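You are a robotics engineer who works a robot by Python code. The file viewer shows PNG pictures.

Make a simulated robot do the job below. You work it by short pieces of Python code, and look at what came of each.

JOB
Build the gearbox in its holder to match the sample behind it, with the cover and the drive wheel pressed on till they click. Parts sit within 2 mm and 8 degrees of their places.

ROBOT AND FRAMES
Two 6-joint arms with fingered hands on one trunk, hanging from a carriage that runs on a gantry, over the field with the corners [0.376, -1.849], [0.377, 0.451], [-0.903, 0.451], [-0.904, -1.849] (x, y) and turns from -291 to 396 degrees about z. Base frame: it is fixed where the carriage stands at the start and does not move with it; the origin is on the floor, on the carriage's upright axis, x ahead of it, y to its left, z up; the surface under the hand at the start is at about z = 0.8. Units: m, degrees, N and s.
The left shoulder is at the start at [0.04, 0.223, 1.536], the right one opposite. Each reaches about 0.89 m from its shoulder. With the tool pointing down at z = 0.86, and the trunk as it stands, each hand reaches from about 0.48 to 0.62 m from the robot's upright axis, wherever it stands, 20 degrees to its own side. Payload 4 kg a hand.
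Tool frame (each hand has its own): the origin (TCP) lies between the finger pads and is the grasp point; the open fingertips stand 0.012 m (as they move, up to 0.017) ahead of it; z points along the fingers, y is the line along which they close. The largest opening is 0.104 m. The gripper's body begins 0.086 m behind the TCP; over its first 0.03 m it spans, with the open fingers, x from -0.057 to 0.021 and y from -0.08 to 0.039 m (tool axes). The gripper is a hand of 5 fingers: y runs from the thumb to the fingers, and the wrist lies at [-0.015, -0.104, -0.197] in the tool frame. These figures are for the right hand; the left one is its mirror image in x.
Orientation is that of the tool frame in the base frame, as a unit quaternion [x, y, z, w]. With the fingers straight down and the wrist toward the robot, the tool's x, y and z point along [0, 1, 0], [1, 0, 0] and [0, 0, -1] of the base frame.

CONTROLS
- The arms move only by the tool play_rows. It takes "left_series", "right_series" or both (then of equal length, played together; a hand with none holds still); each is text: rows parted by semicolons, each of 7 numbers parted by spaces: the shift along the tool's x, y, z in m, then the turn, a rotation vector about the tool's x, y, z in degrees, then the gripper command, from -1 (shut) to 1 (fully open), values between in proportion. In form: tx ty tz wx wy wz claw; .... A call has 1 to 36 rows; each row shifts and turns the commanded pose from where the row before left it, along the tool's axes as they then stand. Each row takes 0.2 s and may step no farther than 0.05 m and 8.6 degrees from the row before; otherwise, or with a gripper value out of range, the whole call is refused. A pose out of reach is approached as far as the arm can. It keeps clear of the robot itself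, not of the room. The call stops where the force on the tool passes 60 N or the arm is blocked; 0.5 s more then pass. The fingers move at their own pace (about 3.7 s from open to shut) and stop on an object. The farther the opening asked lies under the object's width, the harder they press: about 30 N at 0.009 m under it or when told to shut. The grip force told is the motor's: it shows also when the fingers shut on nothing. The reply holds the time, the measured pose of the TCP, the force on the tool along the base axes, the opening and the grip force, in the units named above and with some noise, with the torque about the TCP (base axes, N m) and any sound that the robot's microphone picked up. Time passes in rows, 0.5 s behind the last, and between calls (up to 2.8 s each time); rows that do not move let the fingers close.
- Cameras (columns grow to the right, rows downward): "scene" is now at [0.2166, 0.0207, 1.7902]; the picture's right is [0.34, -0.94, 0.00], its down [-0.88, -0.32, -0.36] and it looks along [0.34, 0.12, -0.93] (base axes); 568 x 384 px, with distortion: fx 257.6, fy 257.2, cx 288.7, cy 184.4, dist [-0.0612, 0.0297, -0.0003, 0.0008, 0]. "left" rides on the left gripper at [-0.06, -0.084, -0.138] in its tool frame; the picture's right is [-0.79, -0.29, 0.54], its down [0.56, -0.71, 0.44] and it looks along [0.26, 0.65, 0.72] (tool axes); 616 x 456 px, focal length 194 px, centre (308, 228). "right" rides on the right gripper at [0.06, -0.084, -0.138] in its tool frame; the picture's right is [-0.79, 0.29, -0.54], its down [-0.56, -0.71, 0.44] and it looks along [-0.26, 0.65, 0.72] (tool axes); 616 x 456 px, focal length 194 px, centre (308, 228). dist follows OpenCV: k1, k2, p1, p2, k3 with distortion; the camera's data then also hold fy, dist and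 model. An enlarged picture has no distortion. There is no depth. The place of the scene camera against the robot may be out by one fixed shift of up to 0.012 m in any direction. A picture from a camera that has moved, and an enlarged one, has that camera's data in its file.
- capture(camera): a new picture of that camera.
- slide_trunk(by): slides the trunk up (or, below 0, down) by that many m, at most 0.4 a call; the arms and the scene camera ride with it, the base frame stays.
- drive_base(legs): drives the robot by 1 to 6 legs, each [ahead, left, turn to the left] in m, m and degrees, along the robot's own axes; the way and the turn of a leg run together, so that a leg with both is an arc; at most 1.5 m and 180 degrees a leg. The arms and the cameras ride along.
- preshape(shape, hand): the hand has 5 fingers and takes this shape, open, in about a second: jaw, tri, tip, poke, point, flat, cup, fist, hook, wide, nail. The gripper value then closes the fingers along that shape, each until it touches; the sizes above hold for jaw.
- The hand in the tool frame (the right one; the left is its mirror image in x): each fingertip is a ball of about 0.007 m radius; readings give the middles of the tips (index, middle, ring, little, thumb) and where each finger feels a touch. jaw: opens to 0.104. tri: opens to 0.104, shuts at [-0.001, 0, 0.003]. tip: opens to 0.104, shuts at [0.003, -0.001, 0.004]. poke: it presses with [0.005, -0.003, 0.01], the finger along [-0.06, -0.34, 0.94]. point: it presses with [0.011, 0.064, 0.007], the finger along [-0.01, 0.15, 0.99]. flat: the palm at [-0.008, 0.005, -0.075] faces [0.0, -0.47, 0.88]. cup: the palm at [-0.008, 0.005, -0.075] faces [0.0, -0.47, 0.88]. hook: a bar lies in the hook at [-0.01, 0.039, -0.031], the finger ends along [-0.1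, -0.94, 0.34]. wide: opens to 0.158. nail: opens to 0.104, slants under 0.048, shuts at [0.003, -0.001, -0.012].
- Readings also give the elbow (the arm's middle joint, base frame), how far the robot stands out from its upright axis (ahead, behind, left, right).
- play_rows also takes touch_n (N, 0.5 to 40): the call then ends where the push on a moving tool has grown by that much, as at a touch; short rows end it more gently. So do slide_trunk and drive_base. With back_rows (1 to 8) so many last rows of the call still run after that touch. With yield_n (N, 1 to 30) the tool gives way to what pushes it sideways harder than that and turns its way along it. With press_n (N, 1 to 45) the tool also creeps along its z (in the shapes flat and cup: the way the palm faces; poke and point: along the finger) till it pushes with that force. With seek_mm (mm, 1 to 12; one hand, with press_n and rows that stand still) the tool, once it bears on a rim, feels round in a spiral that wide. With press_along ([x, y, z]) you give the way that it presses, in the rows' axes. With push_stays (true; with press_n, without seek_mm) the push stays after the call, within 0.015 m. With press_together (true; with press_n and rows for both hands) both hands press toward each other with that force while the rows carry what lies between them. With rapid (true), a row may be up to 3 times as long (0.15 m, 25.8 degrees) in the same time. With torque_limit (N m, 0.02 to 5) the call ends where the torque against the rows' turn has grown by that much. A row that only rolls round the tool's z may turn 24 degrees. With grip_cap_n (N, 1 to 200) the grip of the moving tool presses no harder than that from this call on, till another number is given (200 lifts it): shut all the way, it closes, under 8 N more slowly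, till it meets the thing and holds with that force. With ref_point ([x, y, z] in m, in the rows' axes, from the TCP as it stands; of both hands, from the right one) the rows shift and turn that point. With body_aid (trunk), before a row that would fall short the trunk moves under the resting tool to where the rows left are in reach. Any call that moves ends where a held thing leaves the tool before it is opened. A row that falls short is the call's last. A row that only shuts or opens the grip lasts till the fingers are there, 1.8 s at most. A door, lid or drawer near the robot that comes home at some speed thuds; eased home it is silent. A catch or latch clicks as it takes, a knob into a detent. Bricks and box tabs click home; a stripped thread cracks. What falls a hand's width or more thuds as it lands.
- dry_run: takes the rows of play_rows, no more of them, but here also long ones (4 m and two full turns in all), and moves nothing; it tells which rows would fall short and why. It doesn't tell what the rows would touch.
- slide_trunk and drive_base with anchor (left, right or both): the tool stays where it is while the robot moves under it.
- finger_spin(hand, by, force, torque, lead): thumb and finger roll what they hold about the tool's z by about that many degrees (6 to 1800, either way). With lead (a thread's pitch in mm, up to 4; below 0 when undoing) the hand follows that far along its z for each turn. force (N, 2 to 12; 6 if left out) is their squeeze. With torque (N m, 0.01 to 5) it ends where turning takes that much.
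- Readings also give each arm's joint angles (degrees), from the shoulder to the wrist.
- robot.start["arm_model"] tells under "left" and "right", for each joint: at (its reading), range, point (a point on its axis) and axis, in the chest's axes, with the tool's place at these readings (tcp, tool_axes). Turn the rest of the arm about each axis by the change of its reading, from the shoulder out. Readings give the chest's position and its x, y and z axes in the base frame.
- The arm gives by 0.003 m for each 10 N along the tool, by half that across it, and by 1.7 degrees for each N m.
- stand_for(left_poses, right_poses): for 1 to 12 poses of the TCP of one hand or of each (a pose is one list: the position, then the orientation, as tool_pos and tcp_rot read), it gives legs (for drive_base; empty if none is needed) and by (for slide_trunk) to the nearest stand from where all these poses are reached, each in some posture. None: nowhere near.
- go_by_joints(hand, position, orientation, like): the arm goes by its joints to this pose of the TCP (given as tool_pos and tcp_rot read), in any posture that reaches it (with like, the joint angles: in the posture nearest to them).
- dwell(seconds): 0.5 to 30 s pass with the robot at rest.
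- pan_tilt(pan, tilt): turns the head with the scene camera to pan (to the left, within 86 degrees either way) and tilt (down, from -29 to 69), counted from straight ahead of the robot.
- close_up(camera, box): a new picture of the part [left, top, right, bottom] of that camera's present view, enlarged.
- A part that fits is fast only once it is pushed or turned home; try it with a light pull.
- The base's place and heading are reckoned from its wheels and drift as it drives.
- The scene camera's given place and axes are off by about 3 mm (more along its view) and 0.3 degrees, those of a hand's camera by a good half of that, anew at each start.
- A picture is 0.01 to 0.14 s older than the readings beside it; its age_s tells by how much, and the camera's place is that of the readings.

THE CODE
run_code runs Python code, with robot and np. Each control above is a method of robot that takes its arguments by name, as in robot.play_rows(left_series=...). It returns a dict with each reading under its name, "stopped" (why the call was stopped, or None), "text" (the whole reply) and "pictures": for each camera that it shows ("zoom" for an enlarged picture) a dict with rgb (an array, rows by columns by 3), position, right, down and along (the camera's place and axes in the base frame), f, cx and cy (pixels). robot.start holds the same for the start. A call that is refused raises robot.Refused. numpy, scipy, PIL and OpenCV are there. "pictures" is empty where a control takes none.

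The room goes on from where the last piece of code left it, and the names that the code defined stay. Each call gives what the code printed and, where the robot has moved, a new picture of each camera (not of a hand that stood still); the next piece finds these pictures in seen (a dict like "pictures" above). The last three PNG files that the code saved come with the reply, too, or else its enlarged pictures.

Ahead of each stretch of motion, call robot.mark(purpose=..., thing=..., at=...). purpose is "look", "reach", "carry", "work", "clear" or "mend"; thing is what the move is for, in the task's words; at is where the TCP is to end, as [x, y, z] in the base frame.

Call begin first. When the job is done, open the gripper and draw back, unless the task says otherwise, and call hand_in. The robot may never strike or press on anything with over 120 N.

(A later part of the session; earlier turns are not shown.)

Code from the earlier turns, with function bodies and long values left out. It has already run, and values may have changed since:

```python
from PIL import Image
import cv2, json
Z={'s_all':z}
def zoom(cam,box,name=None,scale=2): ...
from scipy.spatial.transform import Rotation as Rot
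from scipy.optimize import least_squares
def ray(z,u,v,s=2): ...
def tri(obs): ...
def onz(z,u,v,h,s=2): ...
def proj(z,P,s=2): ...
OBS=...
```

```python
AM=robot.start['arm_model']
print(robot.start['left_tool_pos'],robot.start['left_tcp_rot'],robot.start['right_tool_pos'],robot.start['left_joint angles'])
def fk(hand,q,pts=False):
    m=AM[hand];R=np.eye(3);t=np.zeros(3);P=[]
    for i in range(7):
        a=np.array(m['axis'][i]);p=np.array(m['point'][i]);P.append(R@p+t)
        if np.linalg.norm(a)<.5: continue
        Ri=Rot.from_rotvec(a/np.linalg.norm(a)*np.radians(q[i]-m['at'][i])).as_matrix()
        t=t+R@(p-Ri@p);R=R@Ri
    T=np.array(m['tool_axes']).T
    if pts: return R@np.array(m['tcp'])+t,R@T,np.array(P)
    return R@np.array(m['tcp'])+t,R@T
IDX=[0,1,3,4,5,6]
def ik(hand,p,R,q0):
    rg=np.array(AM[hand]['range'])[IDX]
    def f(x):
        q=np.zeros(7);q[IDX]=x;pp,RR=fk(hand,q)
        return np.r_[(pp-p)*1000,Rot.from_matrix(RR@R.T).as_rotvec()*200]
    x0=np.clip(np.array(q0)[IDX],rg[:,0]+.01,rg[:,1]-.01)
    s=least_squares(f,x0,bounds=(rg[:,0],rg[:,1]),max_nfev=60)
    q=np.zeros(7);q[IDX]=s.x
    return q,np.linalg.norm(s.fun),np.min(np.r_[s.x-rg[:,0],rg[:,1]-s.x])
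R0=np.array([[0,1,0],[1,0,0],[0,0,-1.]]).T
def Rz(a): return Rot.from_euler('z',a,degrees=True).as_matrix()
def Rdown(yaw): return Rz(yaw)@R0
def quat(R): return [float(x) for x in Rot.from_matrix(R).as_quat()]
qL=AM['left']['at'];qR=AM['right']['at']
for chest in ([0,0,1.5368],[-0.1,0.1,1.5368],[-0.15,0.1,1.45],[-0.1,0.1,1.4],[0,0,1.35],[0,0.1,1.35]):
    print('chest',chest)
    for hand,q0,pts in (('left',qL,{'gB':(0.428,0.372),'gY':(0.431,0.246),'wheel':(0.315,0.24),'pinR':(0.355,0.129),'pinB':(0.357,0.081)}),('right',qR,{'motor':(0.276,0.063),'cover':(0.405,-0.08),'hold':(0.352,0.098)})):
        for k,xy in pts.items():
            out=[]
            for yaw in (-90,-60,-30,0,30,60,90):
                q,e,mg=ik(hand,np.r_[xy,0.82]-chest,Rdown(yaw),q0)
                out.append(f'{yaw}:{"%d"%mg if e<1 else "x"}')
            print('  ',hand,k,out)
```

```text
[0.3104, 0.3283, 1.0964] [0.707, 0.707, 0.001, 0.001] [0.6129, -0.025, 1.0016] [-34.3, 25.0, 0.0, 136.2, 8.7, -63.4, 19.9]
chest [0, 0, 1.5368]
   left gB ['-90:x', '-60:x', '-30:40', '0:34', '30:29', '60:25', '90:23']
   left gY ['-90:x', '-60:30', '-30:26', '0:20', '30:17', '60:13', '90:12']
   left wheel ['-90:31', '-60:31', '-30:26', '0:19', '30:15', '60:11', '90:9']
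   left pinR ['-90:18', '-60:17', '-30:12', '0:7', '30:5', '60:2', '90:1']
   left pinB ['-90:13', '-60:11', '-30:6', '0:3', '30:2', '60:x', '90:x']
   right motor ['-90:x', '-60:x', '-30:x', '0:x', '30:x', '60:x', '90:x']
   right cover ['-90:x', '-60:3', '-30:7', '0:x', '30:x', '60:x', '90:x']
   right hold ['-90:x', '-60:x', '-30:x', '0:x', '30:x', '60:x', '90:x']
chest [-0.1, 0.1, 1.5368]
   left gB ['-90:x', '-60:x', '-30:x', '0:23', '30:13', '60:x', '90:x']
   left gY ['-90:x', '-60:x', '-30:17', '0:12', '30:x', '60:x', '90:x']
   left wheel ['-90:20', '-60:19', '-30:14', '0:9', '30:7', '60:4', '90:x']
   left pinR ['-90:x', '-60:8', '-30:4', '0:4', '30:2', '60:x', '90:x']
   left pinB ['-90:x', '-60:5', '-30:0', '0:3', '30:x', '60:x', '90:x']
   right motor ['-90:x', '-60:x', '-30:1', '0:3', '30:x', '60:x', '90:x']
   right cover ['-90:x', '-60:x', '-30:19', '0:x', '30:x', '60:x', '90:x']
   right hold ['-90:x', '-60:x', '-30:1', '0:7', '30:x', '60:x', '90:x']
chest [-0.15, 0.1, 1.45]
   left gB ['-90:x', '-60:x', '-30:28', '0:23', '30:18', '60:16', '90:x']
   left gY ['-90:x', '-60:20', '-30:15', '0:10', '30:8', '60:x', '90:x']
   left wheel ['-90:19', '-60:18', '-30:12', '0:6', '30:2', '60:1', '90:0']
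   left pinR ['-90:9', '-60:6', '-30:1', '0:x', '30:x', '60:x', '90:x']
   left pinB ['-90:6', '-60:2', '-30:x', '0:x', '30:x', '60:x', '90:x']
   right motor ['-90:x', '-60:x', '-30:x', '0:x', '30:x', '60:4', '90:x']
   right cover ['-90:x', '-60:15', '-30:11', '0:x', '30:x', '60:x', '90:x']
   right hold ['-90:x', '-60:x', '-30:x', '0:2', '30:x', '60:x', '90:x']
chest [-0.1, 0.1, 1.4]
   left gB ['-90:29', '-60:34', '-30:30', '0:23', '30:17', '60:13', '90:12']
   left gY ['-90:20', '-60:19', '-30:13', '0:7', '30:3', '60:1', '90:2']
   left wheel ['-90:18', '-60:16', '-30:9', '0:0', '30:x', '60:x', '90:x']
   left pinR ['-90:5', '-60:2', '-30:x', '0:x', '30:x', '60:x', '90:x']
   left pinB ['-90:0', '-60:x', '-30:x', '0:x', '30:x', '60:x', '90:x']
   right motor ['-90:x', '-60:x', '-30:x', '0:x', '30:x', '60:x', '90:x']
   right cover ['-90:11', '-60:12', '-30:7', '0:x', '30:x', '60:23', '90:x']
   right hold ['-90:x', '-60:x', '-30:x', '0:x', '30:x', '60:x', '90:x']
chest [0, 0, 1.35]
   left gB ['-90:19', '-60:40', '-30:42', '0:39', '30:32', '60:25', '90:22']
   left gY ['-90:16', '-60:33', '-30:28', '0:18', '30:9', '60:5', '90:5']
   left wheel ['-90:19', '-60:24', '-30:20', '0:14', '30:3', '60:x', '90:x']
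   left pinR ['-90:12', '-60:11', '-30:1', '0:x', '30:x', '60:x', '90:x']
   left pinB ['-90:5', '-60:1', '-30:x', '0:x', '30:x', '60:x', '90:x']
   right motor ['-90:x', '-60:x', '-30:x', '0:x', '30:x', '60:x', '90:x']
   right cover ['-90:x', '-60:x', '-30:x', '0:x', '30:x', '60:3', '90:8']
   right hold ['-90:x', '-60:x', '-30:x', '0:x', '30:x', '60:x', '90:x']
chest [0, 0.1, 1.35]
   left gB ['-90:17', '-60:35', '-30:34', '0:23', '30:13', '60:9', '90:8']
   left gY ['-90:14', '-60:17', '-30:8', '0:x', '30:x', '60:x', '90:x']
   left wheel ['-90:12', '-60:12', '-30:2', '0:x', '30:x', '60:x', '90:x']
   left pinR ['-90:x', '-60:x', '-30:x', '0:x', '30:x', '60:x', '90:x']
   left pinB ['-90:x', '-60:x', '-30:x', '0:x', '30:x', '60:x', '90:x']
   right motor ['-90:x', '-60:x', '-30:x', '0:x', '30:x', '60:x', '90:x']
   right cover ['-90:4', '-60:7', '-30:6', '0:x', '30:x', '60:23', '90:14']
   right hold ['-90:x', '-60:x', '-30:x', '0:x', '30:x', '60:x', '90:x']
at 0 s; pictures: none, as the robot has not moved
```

```python
zoom('scene',[300,130,568,311],'s_right')
zoom('right',[300,280,540,456],'r_sign')
poses={'motor':(0.276,0.063,0.81,8),'pocket':(0.352,0.06,0.815,0),'gR':(0.43,0.31,0.845,0),'gB':(0.43,0.372,0.825,0),'gY':(0.43,0.246,0.815,0),'pinR':(0.355,0.129,0.84,0),'cover':(0.405,-0.08,0.82,37),'coverup':(0.405,-0.08,0.93,37),'wheel':(0.315,0.24,0.80,0),'up':(0.352,0.098,0.95,0)}
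for bx,by,hd,cz in [(0,-0.2,0,1.5368),(0,-0.22,0,1.5368),(0,-0.25,0,1.5368),(-0.03,-0.22,0,1.5368),(0,-0.15,-10,1.5368),(-0.05,-0.1,-20,1.5368),(-0.1,0.0,-30,1.5368),(0,-0.25,0,1.45),(0.03,-0.22,0,1.5368)]:
    out=[]
    for k,(x,y,z_,yaw) in poses.items():
        p=Rz(-hd)@(np.array([x,y,z_])-[bx,by,cz])
        q,e,mg=ik('left',p,Rdown(yaw-hd),qL)
        out.append(f'{k}:{"%d(el%d)"%(mg,q[3]) if e<1 else "x"}')
    print(bx,by,hd,cz,out)
print(robot.stand_for(left_poses=[[x,y,z_]+quat(Rdown(yaw)) for x,y,z_,yaw in poses.values()]))
```

```text
0 -0.2 0 1.5368 ['motor:20(el73)', 'pocket:21(el71)', 'gR:45(el47)', 'gB:x', 'gY:41(el47)', 'pinR:30(el78)', 'cover:5(el44)', 'coverup:x', 'wheel:43(el64)', 'up:28(el105)']
0 -0.22 0 1.5368 ['motor:23(el74)', 'pocket:24(el72)', 'gR:39(el41)', 'gB:x', 'gY:41(el43)', 'pinR:33(el77)', 'cover:6(el46)', 'coverup:x', 'wheel:45(el62)', 'up:32(el105)']
0 -0.25 0 1.5368 ['motor:26(el74)', 'pocket:27(el71)', 'gR:x', 'gB:x', 'gY:31(el33)', 'pinR:37(el76)', 'cover:9(el49)', 'coverup:1(el81)', 'wheel:49(el57)', 'up:38(el104)']
-0.03 -0.22 0 1.5368 ['motor:23(el72)', 'pocket:24(el67)', 'gR:x', 'gB:x', 'gY:27(el29)', 'pinR:32(el73)', 'cover:7(el39)', 'coverup:x', 'wheel:45(el57)', 'up:31(el101)']
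0 -0.15 -10 1.5368 ['motor:21(el70)', 'pocket:20(el72)', 'gR:51(el63)', 'gB:40(el42)', 'gY:42(el60)', 'pinR:29(el81)', 'cover:5(el46)', 'coverup:x', 'wheel:41(el69)', 'up:26(el109)']
-0.05 -0.1 -20 1.5368 ['motor:20(el69)', 'pocket:22(el67)', 'gR:51(el63)', 'gB:47(el49)', 'gY:43(el58)', 'pinR:30(el77)', 'cover:7(el38)', 'coverup:0(el72)', 'wheel:x', 'up:26(el106)']
-0.1 0.0 -30 1.5368 ['motor:15(el64)', 'pocket:20(el61)', 'gR:48(el64)', 'gB:51(el53)', 'gY:40(el55)', 'pinR:26(el73)', 'cover:x', 'coverup:3(el58)', 'wheel:37(el60)', 'up:21(el101)']
0 -0.25 0 1.45 ['motor:28(el99)', 'pocket:29(el95)', 'gR:59(el67)', 'gB:36(el38)', 'gY:51(el70)', 'pinR:42(el97)', 'cover:3(el75)', 'coverup:x', 'wheel:43(el83)', 'up:23(el120)']
0.03 -0.22 0 1.5368 ['motor:23(el75)', 'pocket:24(el75)', 'gR:48(el50)', 'gB:x', 'gY:44(el52)', 'pinR:33(el81)', 'cover:6(el51)', 'coverup:x', 'wheel:46(el66)', 'up:32(el108)']
{'stopped': None, 'text': 'legs: [[-0.075, -0.075, 0.0], [0.0, 0.0, -30.0]]\nby: -0.1', 'legs': [[-0.075, -0.075, 0.0], [0.0, 0.0, -30.0]], 'by': -0.1, 'pictures': {}}
at 0 s; pictures: scene, s_right.png, r_sign.png
```

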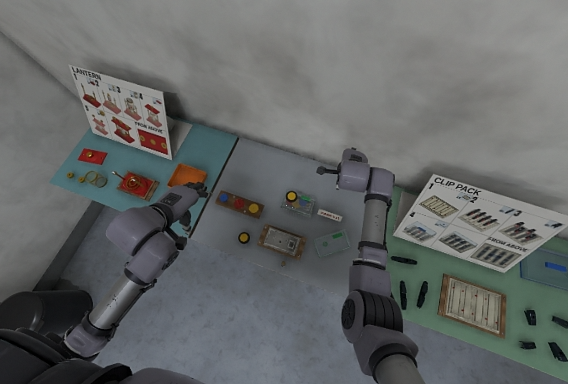

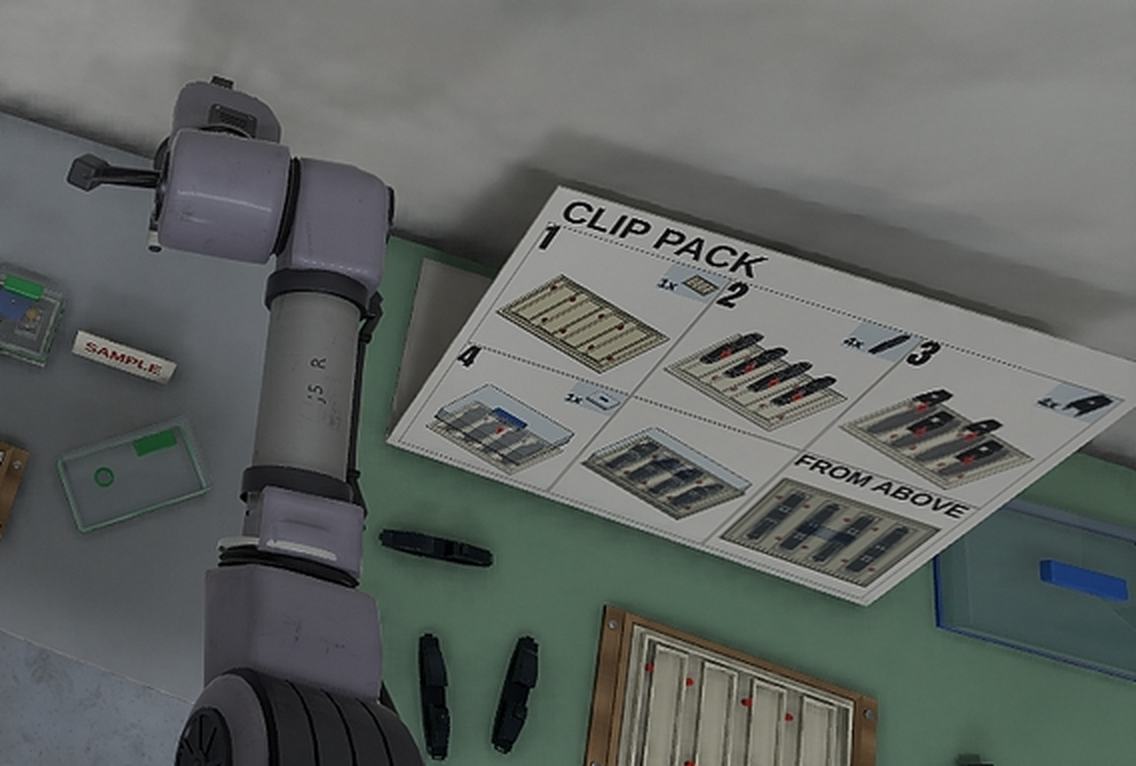

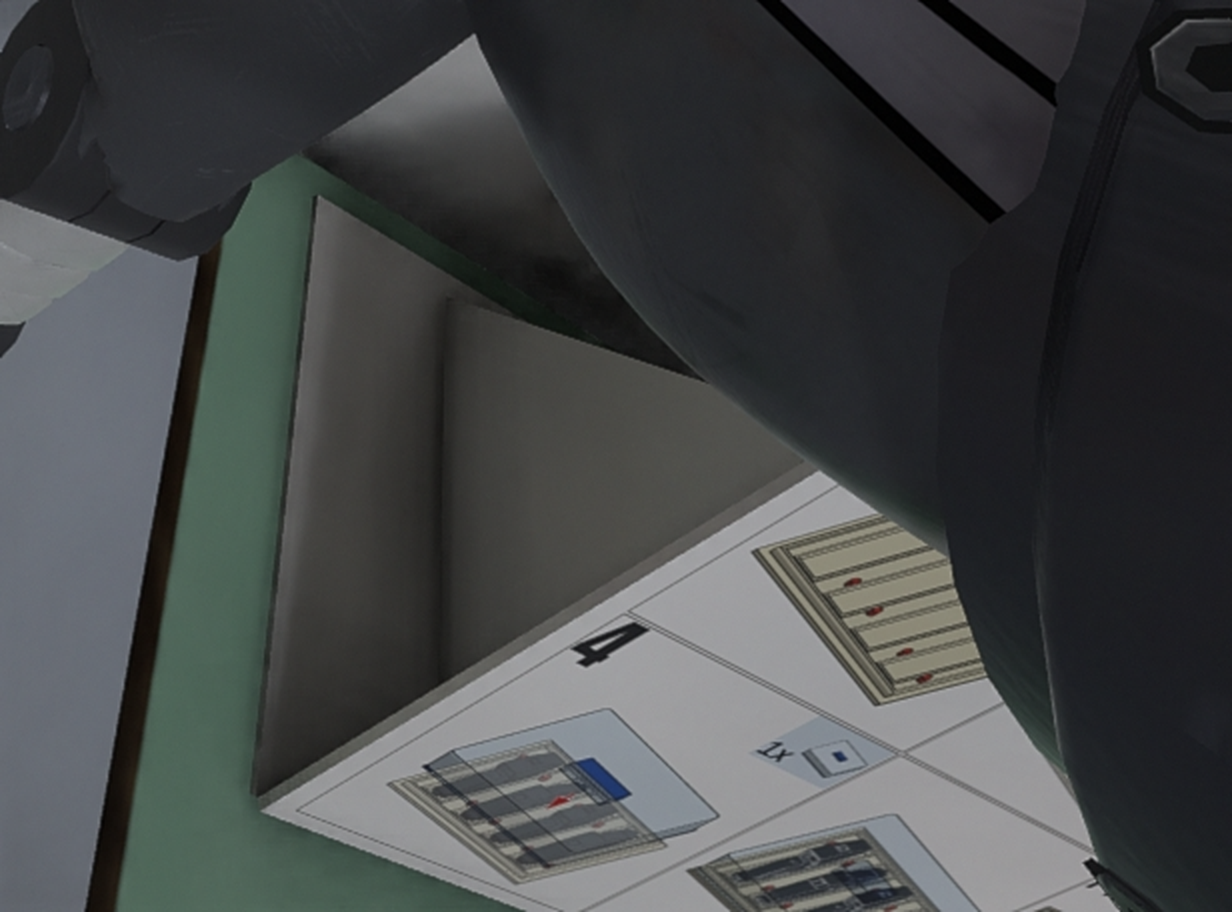

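```python
a,_=tri([('s_right',387,441),('r_sign',262,809)]); b0,_=tri([('s_right',399,438),('r_sign',297,809)]); b,_=tri([('s_right',467,340),('r_sign',627,613)])
print(a,b0,b)
d=(b-b0)/np.linalg.norm(b-b0); p,rr=ray('s_right',558,185)
ts=np.linalg.lstsq(np.c_[d,-rr],p-a,rcond=None)[0]; top=a+d*ts[0]; print('top',top,d)
br=onz('s_right',866,604,a[2]); print('br',br)
print('wall',onz('s_right',10,110,0.79),onz('s_right',420,243,0.79))
SIGN=np.array([a+u*(top-a)+v*(br-a) for u in np.linspace(0,1,25) for v in np.linspace(0,1,25)])
RH=np.array([[0.687,-0.01,1.0],[0.687,-0.09,1.0],[0.68,-0.01,0.99],[0.68,-0.09,0.99],[0.68,-0.0,1.06],[0.68,-0.09,1.06],[0.55,-0.025,0.99],[0.545,0.05,1.13],[0.62,0,1.16],[0.56,0,1.24]])
res=[]
for bx in (-0.2,-0.16,-0.12,-0.08):
  for by in (-0.2,-0.15,-0.1,-0.05):
    for hd in (-15,-22,-30,-38):
      for dz in (0,-0.05,-0.1):
        H=RH@Rz(hd).T+[bx,by,dz]
        cl=np.min(np.linalg.norm(H[:,None]-SIGN[None],axis=2))
        if cl<0.06 or H[:,0].max()>0.6: continue
        mm=[]
        for k,(x,y,z_,yaw) in poses.items():
            p=Rz(-hd)@(np.array([x,y,z_])-[bx,by,1.5368+dz])
            q,e,mg=ik('left',p,Rdown(yaw-hd),[10,10,0,70,0,-40,0])
            mm.append(min(mg,q[3]-20) if e<1 else -1)
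            if mm[-1]<0: break
        if min(mm)>0: res.append((round(min(mm),1),bx,by,hd,dz,round(cl,3),[int(m) for m in mm]))
for r_ in sorted(res,reverse=True)[:20]: print(r_)
```

```text
[ 0.5153 -0.2957  0.8013] [ 0.5189 -0.3027  0.8095] [ 0.5854 -0.3035  0.9233]
top [ 0.6692 -0.2974  1.065 ] [ 0.504  -0.0057  0.8637]
br [ 0.5217 -0.7225  0.8013]
wall [0.7301 0.145  0.79  ] [ 0.7298 -0.2918  0.79  ]
(np.float64(25.2), -0.2, -0.1, -38, -0.1, np.float64(0.208), [36, 43, 36, 33, 44, 36, 25, 25, 26, 27])
(np.float64(22.1), -0.16, -0.1, -38, -0.05, np.float64(0.199), [32, 38, 39, 24, 38, 36, 22, 22, 29, 28])
(np.float64(21.1), -0.16, -0.1, -38, -0.1, np.float64(0.173), [32, 40, 27, 32, 36, 30, 22, 21, 21, 21])
(np.float64(20.1), -0.2, -0.05, -38, -0.1, np.float64(0.208), [30, 37, 38, 41, 47, 42, 21, 20, 30, 28])
(np.float64(19.6), -0.16, -0.15, -30, -0.1, np.float64(0.126), [35, 41, 42, 29, 48, 37, 20, 19, 29, 27])
(np.float64(18.3), -0.12, -0.1, -38, -0.05, np.float64(0.164), [29, 36, 31, 35, 38, 31, 19, 18, 24, 22])
(np.float64(17.1), -0.16, -0.05, -38, -0.05, np.float64(0.198), [26, 32, 39, 34, 42, 41, 18, 17, 32, 32])
(np.float64(17.1), -0.2, -0.05, -38, -0.05, np.float64(0.233), [29, 35, 39, 24, 35, 44, 17, 20, 38, 37])
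(np.float64(17.1), -0.2, -0.1, -30, -0.1, np.float64(0.16), [30, 36, 46, 30, 45, 47, 18, 17, 37, 31])
(np.float64(16.2), -0.16, -0.05, -38, -0.1, np.float64(0.173), [26, 34, 29, 32, 39, 36, 18, 16, 24, 23])
(np.float64(15.8), -0.12, -0.15, -30, -0.1, np.float64(0.092), [30, 39, 32, 39, 39, 30, 18, 15, 22, 21])
(np.float64(14.8), -0.16, -0.1, -30, -0.05, np.float64(0.151), [27, 33, 41, 23, 38, 42, 17, 14, 39, 35])
(np.float64(14.6), -0.12, -0.05, -38, 0, np.float64(0.189), [24, 29, 33, 26, 26, 37, 15, 14, 17, 34])
(np.float64(13.6), -0.16, -0.1, -30, -0.1, np.float64(0.126), [28, 34, 42, 41, 49, 41, 16, 13, 31, 25])
(np.float64(13.2), -0.12, -0.05, -38, -0.05, np.float64(0.163), [23, 30, 32, 36, 40, 36, 16, 13, 27, 29])
(np.float64(12.3), -0.2, -0.05, -30, -0.1, np.float64(0.159), [24, 30, 51, 39, 48, 40, 14, 12, 40, 32])
(np.float64(11.6), -0.16, -0.15, -22, -0.1, np.float64(0.088), [30, 34, 46, 26, 45, 46, 14, 11, 40, 29])
(np.float64(11.3), -0.12, -0.1, -30, -0.05, np.float64(0.116), [25, 31, 42, 35, 45, 40, 14, 11, 33, 30])
(np.float64(10.3), -0.16, -0.05, -30, -0.05, np.float64(0.15), [21, 27, 46, 33, 41, 36, 13, 10, 41, 36])
(np.float64(10.0), -0.12, -0.15, -22, -0.05, np.float64(0.078), [27, 31, 41, 14, 39, 41, 14, 9, 40, 33])
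at 0 s; pictures: none, as the robot has not moved
```

```python
O2={'Sbase_nr':[('r_sample',775,817),('l_sample',1018,385)],
'Swall_in_nr':[('r_sample',762,745),('l_sample',936,368)],
'SgY':[('r_sample',478,471),('l_sample',510,457)],
'SgB':[('r_sample',675,460),('l_sample',586,314)],
'Spock_nr':[('r_sample',785,648),('l_sample',840,332)],
'Spock_nl':[('r_sample',652,603),('l_sample',720,412)],
'Swall_out_fr':[('r_sample',1030,403),('l_sample',709,206)],
'sign_bl':[('r_sample',994,696),('l_sample',1026,257)],
'sign_tl':[('r_sample',1046,640),('l_sample',982,89)],
}
for k,o in O2.items(): print(k,*tri(o))
OBS.update(O2)
OBS['sign_bl'].append(('s_sample',957,623)); OBS['sign_tl'].append(('s_sample',993,515))
OBS.update({
'pock_o_fl':[('s_holder',677,316),('l_holder',587,306)],
'pock_o_fr':[('s_holder',762,345),('l_holder',685,251)],
'pock_o_nr':[('s_holder',723,454),('l_holder',807,330)],
'pock_o_nl':[('s_holder',636,424),('l_holder',696,389)],
'wall_i_nl':[('s_holder',297,360),('l_holder',367,636)],
'wall_i_nr':[('s_holder',733,520),('l_holder',897,366)],
'base_nl':[('s_holder',251,387),('l_holder',360,699)],
'base_nr':[('s_holder',755,573),('l_holder',975,386)],
'base_fl':[('s_holder',359,112),('l_holder',133,474)],
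'base_fr':[('s_holder',851,285),('l_holder',651,180)],
'cov_nl':[('s_cover',318,686),('l_cover',999,813)],
'cov_fl':[('s_cover',195,324),('l_cover',371,785)],
})
del OBS['pock_o_fl']
def camc(z,e):
    z=dict(z);R=Rot.from_rotvec(e[3:]).as_matrix()
    z['position']=z['position']+e[:3]
    for a in('right','down','along'): z[a]=R@z[a]
    return z
names=list(OBS);X0=np.array([tri(OBS[k])[0] for k in names])
CI={'s':0,'l':1,'r':2}
def resid(x):
    E=x[:18].reshape(3,6);X=dict(zip(names,x[18:].reshape(-1,3)));r=[]
    cams={n:camc(Z[n],E[CI[n[0]]]) for n in Z}
    for k in names:
        for n,u,v in OBS[k]: r+=list((proj(cams[n],X[k])-[u,v])/2.0)
    r+=list(E[0,:3]/0.008)+list(E[0,3:]/np.radians(.3))
    for i in(1,2): r+=list(E[i,:3]/0.0017)+list(E[i,3:]/np.radians(.17))
    for g in (['scr_fl','scr_nl','scr_fr','scr_nr'],['gs1','gs2'],['cov_nl','cov_fl','sign_bl'],['base_nl','base_nr','base_fl','base_fr'],['pinR','pinY','pinB']):
        zz=np.array([X[k][2] for k in g]);r+=list((zz-zz.mean())/0.0003)
    return np.array(r)
s=least_squares(resid,np.r_[np.zeros(18),X0.ravel()],loss='soft_l1',x_scale=1e-3)
E0=s.x[:18].reshape(3,6);print(E0[:,:3]*1000,np.degrees(E0[:,3:]),np.sqrt(np.mean(s.fun**2)))
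P0=dict(zip(names,s.x[18:].reshape(-1,3)))
ZC={n:camc(Z[n],E0[CI[n[0]]]) for n in Z}
for k in names: print(k,P0[k],[np.round(proj(ZC[n],P0[k])-[u,v],0) for n,u,v in OBS[k]])
```

```text
Sbase_nr [0.4743 0.0311 0.8064] [0.0, 0.0]
Swall_in_nr [0.4824 0.0394 0.8124] [0.5, 0.5]
SgY [0.5035 0.0992 0.8299] [0.4, 0.4]
SgB [0.5134 0.0767 0.8393] [0.3, 0.3]
Spock_nr [0.495  0.0459 0.8185] [0.3, 0.3]
Spock_nl [0.4948 0.0675 0.8182] [0.3, 0.3]
Swall_out_fr [0.5386 0.036  0.8119] [0.6, 0.6]
sign_bl [0.4969 0.0106 0.8033] [0.0, 0.0]
sign_tl [0.5087 0.0105 0.8363] [0.2, 0.2]
[[  2.7685   5.9952 -10.1643]
 [ -0.5172  -0.0993   1.1594]
 [  0.3862  -0.1178  -0.7341]] [[ 0.1687  0.0263 -0.3725]
 [-0.0281 -0.0714  0.1538]
 [-0.0169  0.0166 -0.0556]] 0.36188945314032495
scr_fl [0.3794 0.1808 0.8113] [array([ 0., -0.]), array([0., 0.])]
scr_nl [0.3218 0.1808 0.8113] [array([-0., -0.]), array([ 0., -0.])]
scr_fr [0.3793 0.0261 0.8113] [array([0., 0.]), array([-0.,  0.])]
scr_nr [0.3218 0.0262 0.8113] [array([-0., -1.]), array([0., 0.])]
pinR [0.3531 0.1335 0.8507] [array([-0., -1.]), array([1., 1.])]
pinY [0.3453 0.1088 0.8507] [array([ 0., -2.]), array([1., 1.])]
pinB [0.3552 0.087  0.8507] [array([-0., -2.]), array([1., 0.])]
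gB [0.4301 0.3752 0.8286] [array([-1., -1.]), array([ 1., -0.])]
gY [0.43   0.2482 0.8266] [array([-0., -0.]), array([0., 0.])]
gRtop [0.4304 0.3121 0.8602] [array([1., 1.]), array([-2., -0.])]
gs1 [0.4509 0.3434 0.8129] [array([-0., -0.]), array([0., 0.])]
gs2 [0.4094 0.2799 0.8129] [array([-0., -0.]), array([0., 0.])]
motor [0.2758 0.0697 0.8376] [array([ 0., -0.]), array([0., 0.])]
wheel [0.3141 0.2418 0.8154] [array([0., 2.]), array([-0., -0.])]
ring [ 0.3887 -0.0483  0.8446] [array([-0.,  0.]), array([-0., -0.])]
SpinY [0.5042 0.0986 0.8448] [array([-1., -0.]), array([0., 0.]), array([ 0., -0.])]
SpinB [0.514  0.0768 0.8447] [array([1., 0.]), array([-0., -0.]), array([-0.,  0.])]
Smotor [0.509  0.0566 0.8417] [array([-0., -1.]), array([0., 1.]), array([-0.,  0.])]
Swheel [0.5117 0.123  0.8692] [array([-1.,  2.]), array([ 0., -1.]), array([-0., -1.])]
Sbase_nr [0.475  0.0312 0.8077] [array([-0., -1.]), array([ 1., -0.])]
Swall_in_nr [0.4831 0.0393 0.8137] [array([1., 2.]), array([-2.,  0.])]
SgY [0.5042 0.099  0.8307] [array([0., 0.]), array([-0., -0.])]
SgB [0.5141 0.0766 0.8403] [array([-0., -1.]), array([1., 0.])]
Spock_nr [0.4957 0.0458 0.8198] [array([0., 0.]), array([-0.,  0.])]
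Spock_nl [0.4955 0.0674 0.8193] [array([-0., -0.]), array([ 0., -0.])]
Swall_out_fr [0.5391 0.0361 0.8134] [array([1., 1.]), array([-1.,  0.])]
sign_bl [0.4974 0.0108 0.8047] [array([-1., -1.]), array([2., 0.]), array([ 0., -2.])]
sign_tl [0.5093 0.0109 0.8381] [array([-1., -1.]), array([-1., -1.]), array([1., 3.])]
pock_o_fr [0.3632 0.0558 0.8255] [array([-0.,  1.]), array([-1., -1.])]
pock_o_nr [0.3368 0.0561 0.8262] [array([-0.,  1.]), array([-0., -0.])]
pock_o_nl [0.3369 0.0774 0.8248] [array([ 0., -1.]), array([0., 0.])]
wall_i_nl [0.3245 0.1571 0.8204] [array([ 0., -1.]), array([0., 0.])]
wall_i_nr [0.3244 0.0492 0.8199] [array([-0.,  0.]), array([-0., -0.])]
base_nl [0.3156 0.1658 0.8132] [array([0., 1.]), array([-0., -0.])]
base_nr [0.316  0.0409 0.8132] [array([-0., -1.]), array([1., 0.])]
base_fl [0.3848 0.1657 0.8132] [array([-1., -0.]), array([ 0., -0.])]
base_fr [0.3852 0.0407 0.8133] [array([1., 2.]), array([-1.,  0.])]
cov_nl [ 0.3415 -0.0454  0.8048] [array([0., 0.]), array([-0.,  0.])]
cov_fl [ 0.3941 -0.0058  0.8047] [array([-0.,  1.]), array([-0., -1.])]
at 0 s; pictures: none, as the robot has not moved
```

```python
def ortho(z,c,h,half=0.03,n=600,gain=1.6,grid=0.005):
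    # top view: up = +x, right = -y
    t=(np.arange(n)+.5)/n*2*half-half
    Y,X=np.meshgrid(c[1]-t,c[0]-t)
    uv=proj(z,np.stack([X,Y,np.full_like(X,h)],-1),1)-.5
    im=cv2.remap(z['rgb'],uv[...,0].astype('f4'),uv[...,1].astype('f4'),cv2.INTER_CUBIC)
    im=np.clip(im*gain,0,255).astype('u1')
    if grid:
        for a in np.arange(-int(half/grid),int(half/grid)+1):
            for b in np.arange(-int(half/grid),int(half/grid)+1):
                cv2.circle(im,(int(n/2+a*grid/half*n/2),int(n/2+b*grid/half*n/2)),2 if a==b==0 else 1,(0,255,255),-1)
    return im
def save(name,*rows): Image.fromarray(np.vstack([np.hstack(r) for r in rows])).save(name+'.png')
save('o1',[ortho(ZC['s_gears'],P0['gRtop'],0.820,n=480),ortho(ZC['s_gears'],P0['gY'],0.8266,n=480),ortho(ZC['s_gears'],P0['gB'],0.828,n=480)],
[ortho(ZC['l_gears'],P0['gRtop'],0.820,n=480),ortho(ZC['l_gears'],P0['gY'],0.8266,n=480),ortho(ZC['l_gears'],P0['gB'],0.828,n=480)])
save('o2',[ortho(ZC['s_holder'],P0['motor'],0.830,0.02),ortho(ZC['l_motor'],P0['motor'],0.830,0.02)])
save('o3',[ortho(ZC['s_cover'],(0.404,-0.074),0.8045,0.08,700,grid=.01),ortho(ZC['s_holder'],(0.3505,0.1033),0.8255,0.08,700,grid=.01)])
```

```text
at 0 s; pictures: o1.png, o2.png, o3.png
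```

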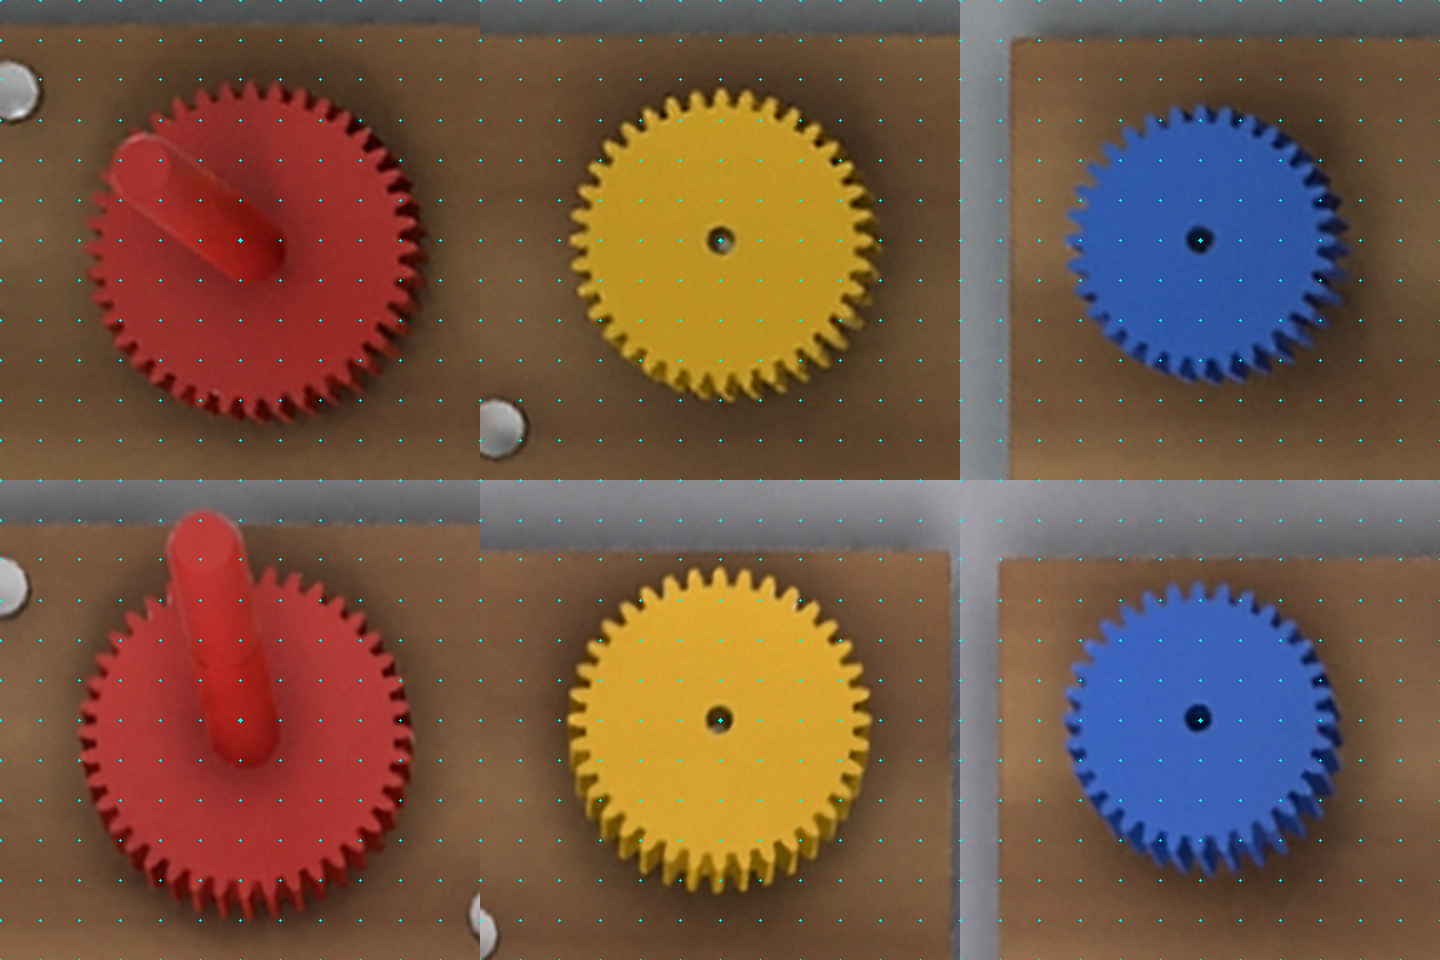

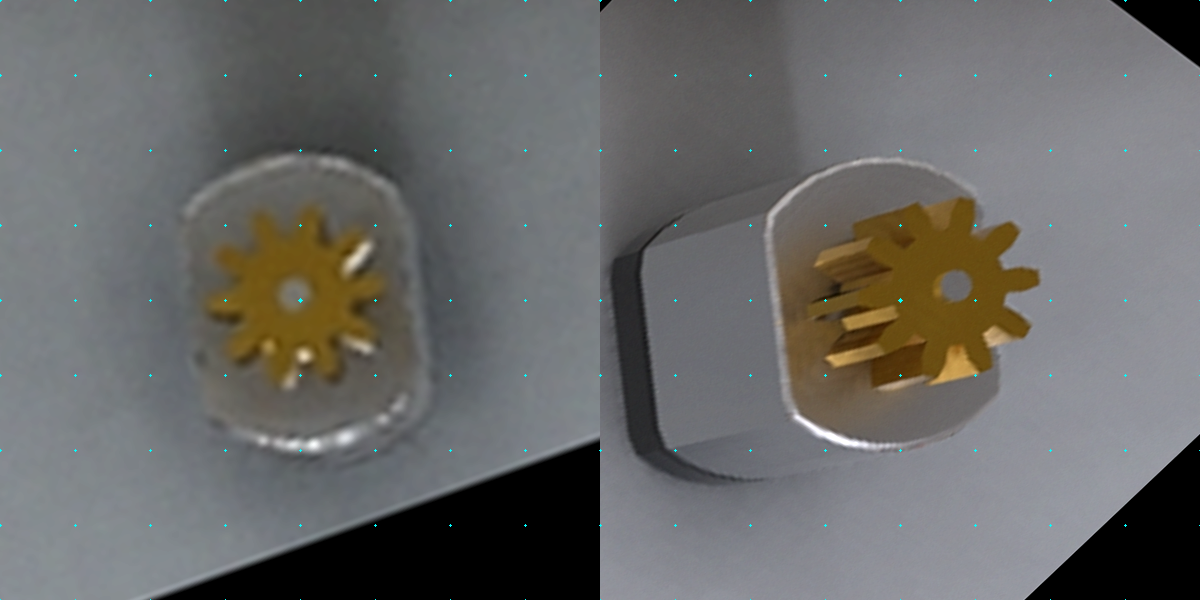

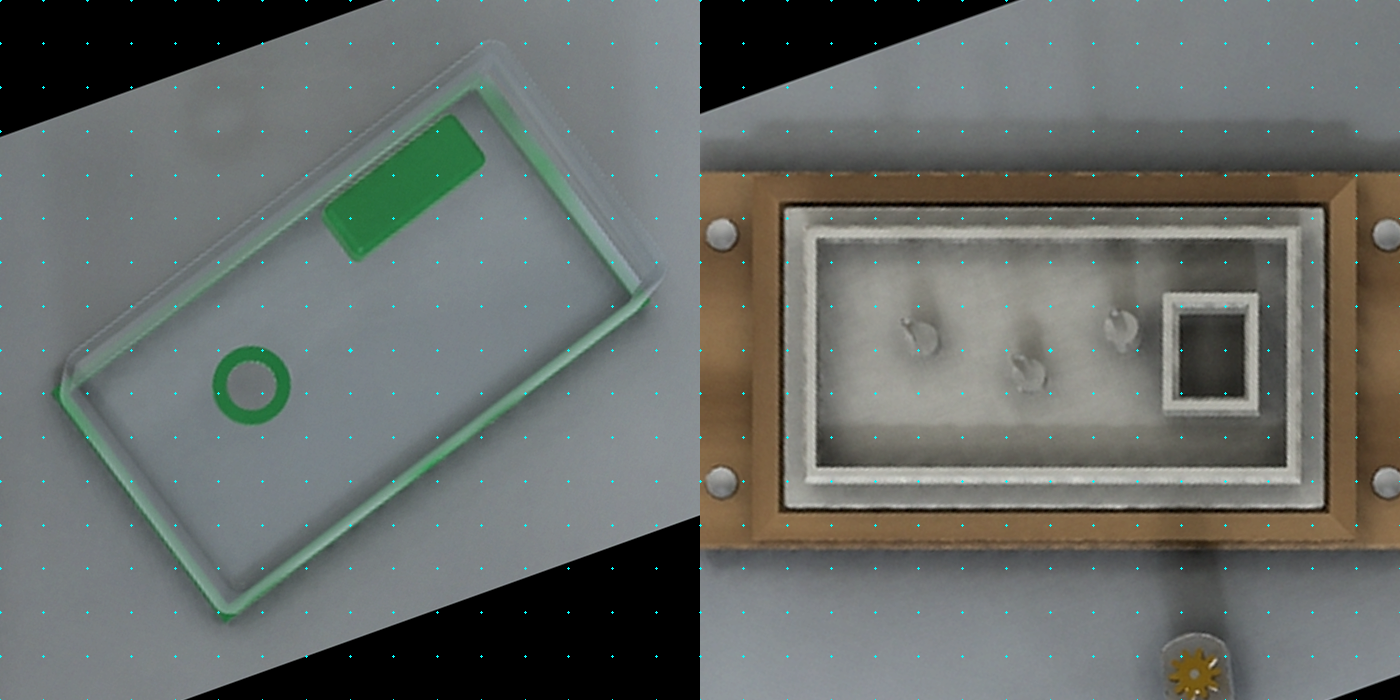

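```python
for bx,by,hd,dz in [(-0.12,-0.05,-38,0),(-0.14,-0.1,-38,-0.06),(-0.16,-0.1,-36,-0.1),(-0.15,-0.14,-30,-0.1)]:
    print(bx,by,hd,dz,'scene cam',Rz(hd)@np.array([0.2166,0.0207,1.79])+[bx,by,dz],'left tcp',Rz(hd)@np.array([0.309,0.327,1.096])+[bx,by,dz],'right tcp',Rz(hd)@np.array([0.612,-0.025,1.0])+[bx,by,dz])
    for k,(x,y,z_,yaw) in poses.items():
        p=Rz(-hd)@(np.array([x,y,z_+0.01])-[bx,by,1.5368+dz])
        q,e,mg=ik('left',p,Rdown(yaw-hd),[10,10,0,70,0,-40,0])
        _,_,PP=fk('left',q,True); PP=PP@Rz(hd).T+[bx,by,1.5368+dz]
        print('   ',k,np.round(q),round(e,1),'elbow',PP[3])
```

```text
-0.12 -0.05 -38 0 scene cam [ 0.0634 -0.167   1.79  ] left tcp [0.3248 0.0174 1.096 ] right tcp [ 0.3469 -0.4465  1.    ]
    motor [-25.   1.   0.  72. -54. -31.  90.] 0.0 elbow [-0.0418  0.1808  1.2131]
    pocket [-18.   7.   0.  69. -39. -28.  73.] 0.0 elbow [0.0144 0.1804 1.2023]
    gR [-25.  34.   0.  57.  -7.  -7.  67.] 0.0 elbow [0.093  0.3103 1.2655]
    gB [-20.  37.   0.  49.  48.  -4.  12.] 0.0 elbow [0.1235 0.3043 1.2676]
    gY [-18.  27.   0.  53. -19.  -9.  70.] 0.0 elbow [0.0938 0.2633 1.2351]
    pinR [-26.  15.   0.  77. -29. -28.  71.] 0.0 elbow [0.0107 0.2425 1.2239]
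    cover [ 11.  -6.   0.  40. -54. -55. 109.] 0.0 elbow [0.1031 0.0146 1.2068]
    coverup [  3.  -9.   0.  74. -47. -72.  88.] 0.0 elbow [0.053  0.0318 1.1984]
    wheel [-32.  27.   0.  57. -86.  -8. 141.] 0.0 elbow [0.036  0.3061 1.259 ]
    up [-32.  16.   0. 106. -18. -49.  59.] 0.0 elbow [-0.0116  0.2704  1.2418]
-0.14 -0.1 -38 -0.06 scene cam [ 0.0434 -0.217   1.73  ] left tcp [ 0.3048 -0.0326  1.036 ] right tcp [ 0.3269 -0.4965  0.94  ]
    motor [-33.   8.   0.  90. -37. -38.  78.] 0.0 elbow [-0.069   0.1886  1.1753]
    pocket [-26.  15.   0.  86. -22. -36.  63.] 0.0 elbow [-0.0066  0.1938  1.1642]
    gR [-35.  45.   0.  66.   2.  -8.  70.] 0.0 elbow [0.0877 0.3147 1.2613]
    gB [-30.  47.   0.  57.  57.  -5.  15.] 0.0 elbow [0.1117 0.3054 1.2581]
    gY [-27.  37.   0.  67.   0. -15.  63.] 0.0 elbow [0.0785 0.2764 1.2197]
    pinR [-34.  26.   0.  91. -17. -34.  70.] 0.0 elbow [0.0055 0.2632 1.2051]
    cover [  2.  -2.   0.  65. -42. -64.  93.] 0.0 elbow [0.0575 0.0147 1.1344]
    coverup [ -1.  -3.   0.  90. -39. -81.  78.] 0.0 elbow [0.0389 0.0208 1.1328]
    wheel [-42.  34.   0.  69. -57. -10. 122.] 0.0 elbow [0.0168 0.3075 1.2456]
    up [-43.  37.   0. 116. -10. -53.  74.] 0.0 elbow [0.0251 0.315  1.2539]
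-0.16 -0.1 -36 -0.1 scene cam [ 0.0274 -0.2106  1.69  ] left tcp [ 0.2822 -0.0171  0.996 ] right tcp [ 0.3204 -0.4799  0.9   ]
    motor [-32.  10.   0.  99. -29. -45.  68.] 0.0 elbow [-0.0894  0.1949  1.134 ]
    pocket [-24.  17.   0.  94. -15. -44.  56.] 0.0 elbow [-0.0218  0.2025  1.1245]
    gR [-38.  52.   0.  74.  11. -14.  66.] 0.0 elbow [0.0767 0.3377 1.2494]
    gB [-33.  52.   0.  64.  44.  -8.  32.] 0.0 elbow [0.089  0.3281 1.2407]
    gY [-28.  42.   0.  76.   9. -22.  57.] 0.0 elbow [0.0635 0.2988 1.1976]
    pinR [-33.  31.   0.  98.  -9. -40.  65.] 0.0 elbow [-0.0051  0.2799  1.1731]
    cover [  5.  -2.   0.  71. -41. -69.  86.] 0.0 elbow [0.0427 0.0113 1.0966]
    coverup [  4.  -3.   0.  93. -39. -85.  72.] 0.0 elbow [0.0354 0.0086 1.0962]
    wheel [-44.  38.   0.  82. -26. -18.  92.] 0.0 elbow [-0.0085  0.3261  1.2207]
    up [-41.  45.   0. 121.  -4. -58.  74.] 0.0 elbow [0.0337 0.3336 1.2322]
-0.15 -0.14 -30 -0.1 scene cam [ 0.0479 -0.2304  1.69  ] left tcp [ 0.2811 -0.0113  0.996 ] right tcp [ 0.3675 -0.4677  0.9   ]
    motor [-32.  11.   0.  99. -25. -42.  61.] 0.0 elbow [-0.1026  0.166   1.1336]
    pocket [-22.  18.   0.  94. -11. -42.  47.] 0.0 elbow [-0.0359  0.1714  1.1218]
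    gR [-29.  51.   0.  73.  32. -17.  38.] 0.0 elbow [0.0625 0.3039 1.2328]
    gB [-22.  52.   0.  59.  69. -16.  -2.] 0.0 elbow [0.0892 0.2941 1.2304]
    gY [-22.  41.   0.  74.  21. -23.  39.] 0.0 elbow [0.0519 0.2637 1.1856]
    pinR [-31.  31.   0.  97.  -4. -39.  55.] 0.0 elbow [-0.023   0.2481  1.1671]
    cover [  4.  -4.   0.  72. -42. -65.  81.] 0.0 elbow [ 0.0307 -0.0146  1.0964]
    coverup [  3.  -6.   0.  93. -40. -82.  67.] 0.0 elbow [ 0.0222 -0.0217  1.0967]
    wheel [-40.  38.   0.  81. -14. -16.  75.] 0.0 elbow [-0.0274  0.293   1.2104]
    up [-38.  44.   0. 120.  -0. -56.  66.] 0.0 elbow [0.0053 0.3055 1.2245]
at 0 s; pictures: none, as the robot has not moved
```

```python
def simlegs(legs):
    p=np.zeros(3);h=0;out=[]
    for a,l,t in legs:
        for i in range(40):
            p=p+Rz(h+t/80)@np.array([a,l,0])/40;h+=t/40;out.append((p.copy(),h))
    return out
legs=[[-0.105,-0.035,-8],[0.01,-0.115,-22]]
o=simlegs(legs);print(o[-1])
print(min(np.min(np.linalg.norm((RH@Rz(h).T+p)[:,None]-SIGN[None],axis=2)) for p,h in o), max((RH@Rz(h).T+p)[:,0].max() for p,h in o))
p,h=o[-1];H=RH@Rz(h).T+p+[0,0,-0.1];print(H,np.min(np.linalg.norm(H[:,None]-SIGN[None],axis=2)))
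for k in('gR','gB','gY','wheel'):
    for yaw in(-30,-15,0,15,30):
        x,y,z_,_=poses[k]
        q,e,mg=ik('left',Rz(30)@(np.array([x,y,z_])-[p[0],p[1],1.4368]),Rdown(yaw+30),[-20,40,0,70,0,-40,40]);print(k,yaw,np.round(q),round(e,1))
```

```text
(array([-0.1349, -0.1389,  0.    ]), -30.000000000000032)
0.07719739597307157 0.6843343848825323
[[ 0.455  -0.491   0.9   ]
 [ 0.415  -0.5603  0.9   ]
 [ 0.449  -0.4875  0.89  ]
 [ 0.409  -0.5568  0.89  ]
 [ 0.454  -0.4789  0.96  ]
 [ 0.409  -0.5568  0.96  ]
 [ 0.3289 -0.4355  0.89  ]
 [ 0.3621 -0.3681  1.03  ]
 [ 0.402  -0.4489  1.06  ]
 [ 0.3501 -0.4189  1.14  ]] 0.10432858242244424
gR -30 [-24.  58.   0.  64. 110. -26. -57.] 0.0
gR -15 [-30.  55.   0.  73.  71. -15.  -8.] 0.0
gR 0 [-30.  50.   0.  73.  28. -16.  41.] 0.0
gR 15 [-29.  47.   0.  74.   9. -24.  68.] 0.0
gR 30 [-27.  45.   0.  75.   3. -36.  83.] 0.0
gB -30 [  5.  53.   0.  20. 116. -48. -91.] 1.3
gB -15 [-17.  55.   0.  49. 112. -26. -57.] 0.0
gB 0 [-24.  51.   0.  60.  68. -14.  -0.] 0.0
gB 15 [-24.  47.   0.  60.  25. -15.  49.] 0.0
gB 30 [-23.  45.   0.  61.   9. -25.  75.] 0.0
gY -30 [-20.  49.   0.  71.  82. -24. -38.] 0.0
gY -15 [-23.  44.   0.  74.  47. -19.   4.] 0.0
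gY 0 [-23.  40.   0.  74.  18. -22.  41.] 0.0
gY 15 [-22.  37.   0.  74.   2. -30.  65.] 0.0
gY 30 [-19.  35.   0.  74.  -5. -41.  79.] 0.0
wheel -30 [-41.  46.   0.  86.  64.  -9. -18.] 0.0
wheel -15 [-41.  39.   0.  81.   9.  -7.  41.] 0.0
wheel 0 [-40.  36.   0.  79. -20. -14.  79.] 0.0
wheel 15 [-39.  34.   0.  82. -21. -26.  89.] 0.0
wheel 30 [-36.  31.   0.  85. -19. -39.  95.] 0.0
at 0 s; pictures: none, as the robot has not moved
```

```python
robot.mark(purpose='reach',thing='motor',at=[0.296,-0.01,0.996])
r=robot.drive_base(legs=legs);print(r['text'])
if not r['stopped']:
    r=robot.slide_trunk(by=-0.1);print(r['stopped'])
    r=robot.preshape(shape='tri',hand='left');print(r['text'])
LAST=r
```

```text
time_s: 2.6
left_tool_pos: [0.2944, -0.0105, 1.0958]
left_tcp_rot: [0.866, 0.5, 0.0, 0.001]
left_force: [0.4, 0.1, 0.7]
left_torque: [-0.02, 0.01, 0.01]
left_gripper_width: 0.1037
left_gripper_force: 0.0
left_shape: jaw
left_fingertips: [[-0.0113, 0.0579, 0.0029], [0.0105, 0.059, 0.0046], [0.0317, 0.0591, -0.0009], [0.0559, 0.0544, -0.018], [-0.0002, -0.0591, 0.0016]]
left_joint angles: [-34.3, 25.0, 0.0, 136.3, 8.7, -63.4, 19.9]
left_elbow: [-0.0491, 0.2375, 1.2627]
right_tool_pos: [0.3805, -0.4662, 1.0007]
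right_tcp_rot: [0.866, 0.5, 0.0, 0.0]
right_force: [-0.3, 0.0, 0.7]
right_torque: [0.0, 0.01, 0.03]
right_gripper_width: 0.1037
right_gripper_force: 0.0
right_shape: jaw
right_fingertips: [[0.0113, 0.0577, 0.0029], [-0.0099, 0.0596, 0.0034], [-0.0313, 0.0594, -0.0005], [-0.0553, 0.0546, -0.0184], [0.0, -0.0593, 0.0024]]
right_joint angles: [25.1, -13.6, 0.0, 61.8, 162.8, 50.9, -171.8]
right_elbow: [-0.0274, -0.3686, 1.2461]
trunk travel left (down, up): [-0.709, 0.091]
robot x, y, heading: [-0.1364, -0.1391, -30.2]
stands out: [0.687, 0.18, 0.439, 0.29]
chest position: [-0.1367, -0.1401, 1.5353]
chest axes: [[0.8661, -0.4998, 0.0], [0.4998, 0.8661, -0.0001], [0.0001, 0.0001, 1.0]]
head pan, tilt: [20.1, 68.8]
None
time_s: 5.3
left_tool_pos: [0.2943, -0.0099, 0.996]
left_tcp_rot: [0.866, 0.5, 0.001, 0.0]
left_force: [0.1, 0.4, -0.3]
left_torque: [0.02, 0.0, 0.01]
left_gripper_width: 0.1038
left_gripper_force: 0.1
left_shape: tri
left_fingertips: [[-0.0113, 0.0579, 0.0029], [0.0105, 0.059, 0.0046], [0.0261, -0.0082, -0.0512], [0.0422, -0.01, -0.0565], [-0.0002, -0.0591, 0.0016]]
left_joint angles: [-34.3, 25.1, 0.0, 136.2, 8.7, -63.4, 20.0]
left_elbow: [-0.0485, 0.2368, 1.1644]
right_tool_pos: [0.3809, -0.4656, 0.9006]
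right_tcp_rot: [0.866, 0.5, 0.0, 0.0]
right_force: [-0.1, -0.4, 0.2]
right_torque: [-0.01, -0.01, -0.03]
right_gripper_width: 0.1037
right_gripper_force: 0.1
right_shape: jaw
right_fingertips: [[0.0113, 0.0577, 0.0029], [-0.0099, 0.0596, 0.0034], [-0.0313, 0.0594, -0.0005], [-0.0553, 0.0546, -0.0184], [0.0, -0.0593, 0.0024]]
right_joint angles: [25.1, -13.6, 0.0, 61.7, 162.7, 50.8, -171.7]
right_elbow: [-0.0257, -0.3679, 1.1448]
trunk travel left (down, up): [-0.609, 0.191]
robot x, y, heading: [-0.1364, -0.1395, -30.2]
stands out: [0.687, 0.18, 0.439, 0.29]
chest position: [-0.1373, -0.1402, 1.4365]
chest axes: [[0.8659, -0.5002, 0.0], [0.5002, 0.8659, 0.0], [0.0, 0.0, 1.0]]
head pan, tilt: [20.1, 68.8]
at 5 s; pictures: scene, right, left
```

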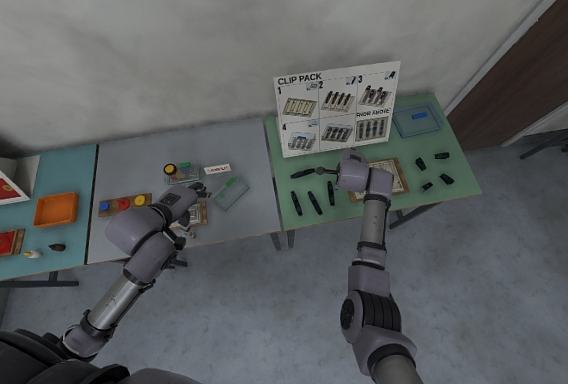

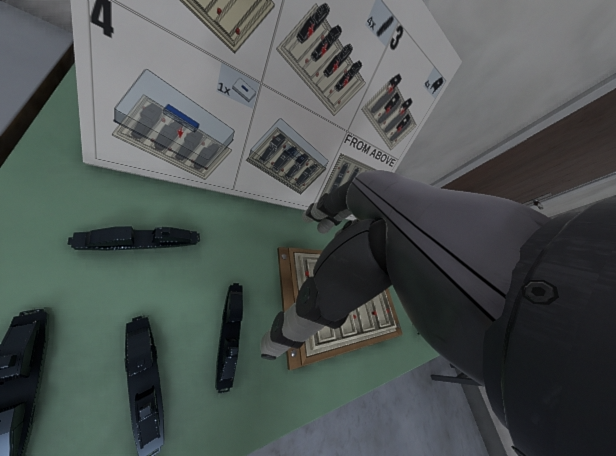

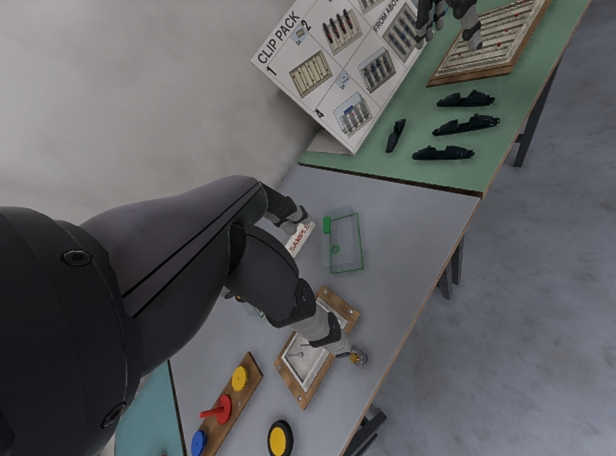

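```python
print({a:b for a,b in seen['left'].items() if a!='rgb'})
zoom('left',[245,280,415,406],'l1_holder')
zoom('left',[285,195,395,277],'l1_cover')
zoom('left',[170,348,316,456],'l1_gears')
```

```text
{'position': array([ 0.1914, -0.0201,  1.1345]), 'right': array([-0.6426, -0.5393, -0.5443]), 'down': array([-0.3315,  0.8362, -0.4371]), 'along': array([ 0.6908, -0.1004, -0.716 ]), 'f': 193.8, 'cx': 308.0, 'cy': 228.0, 'age_s': 0.031}
at 5 s; pictures: l1_holder.png, l1_cover.png, l1_gears.png
```

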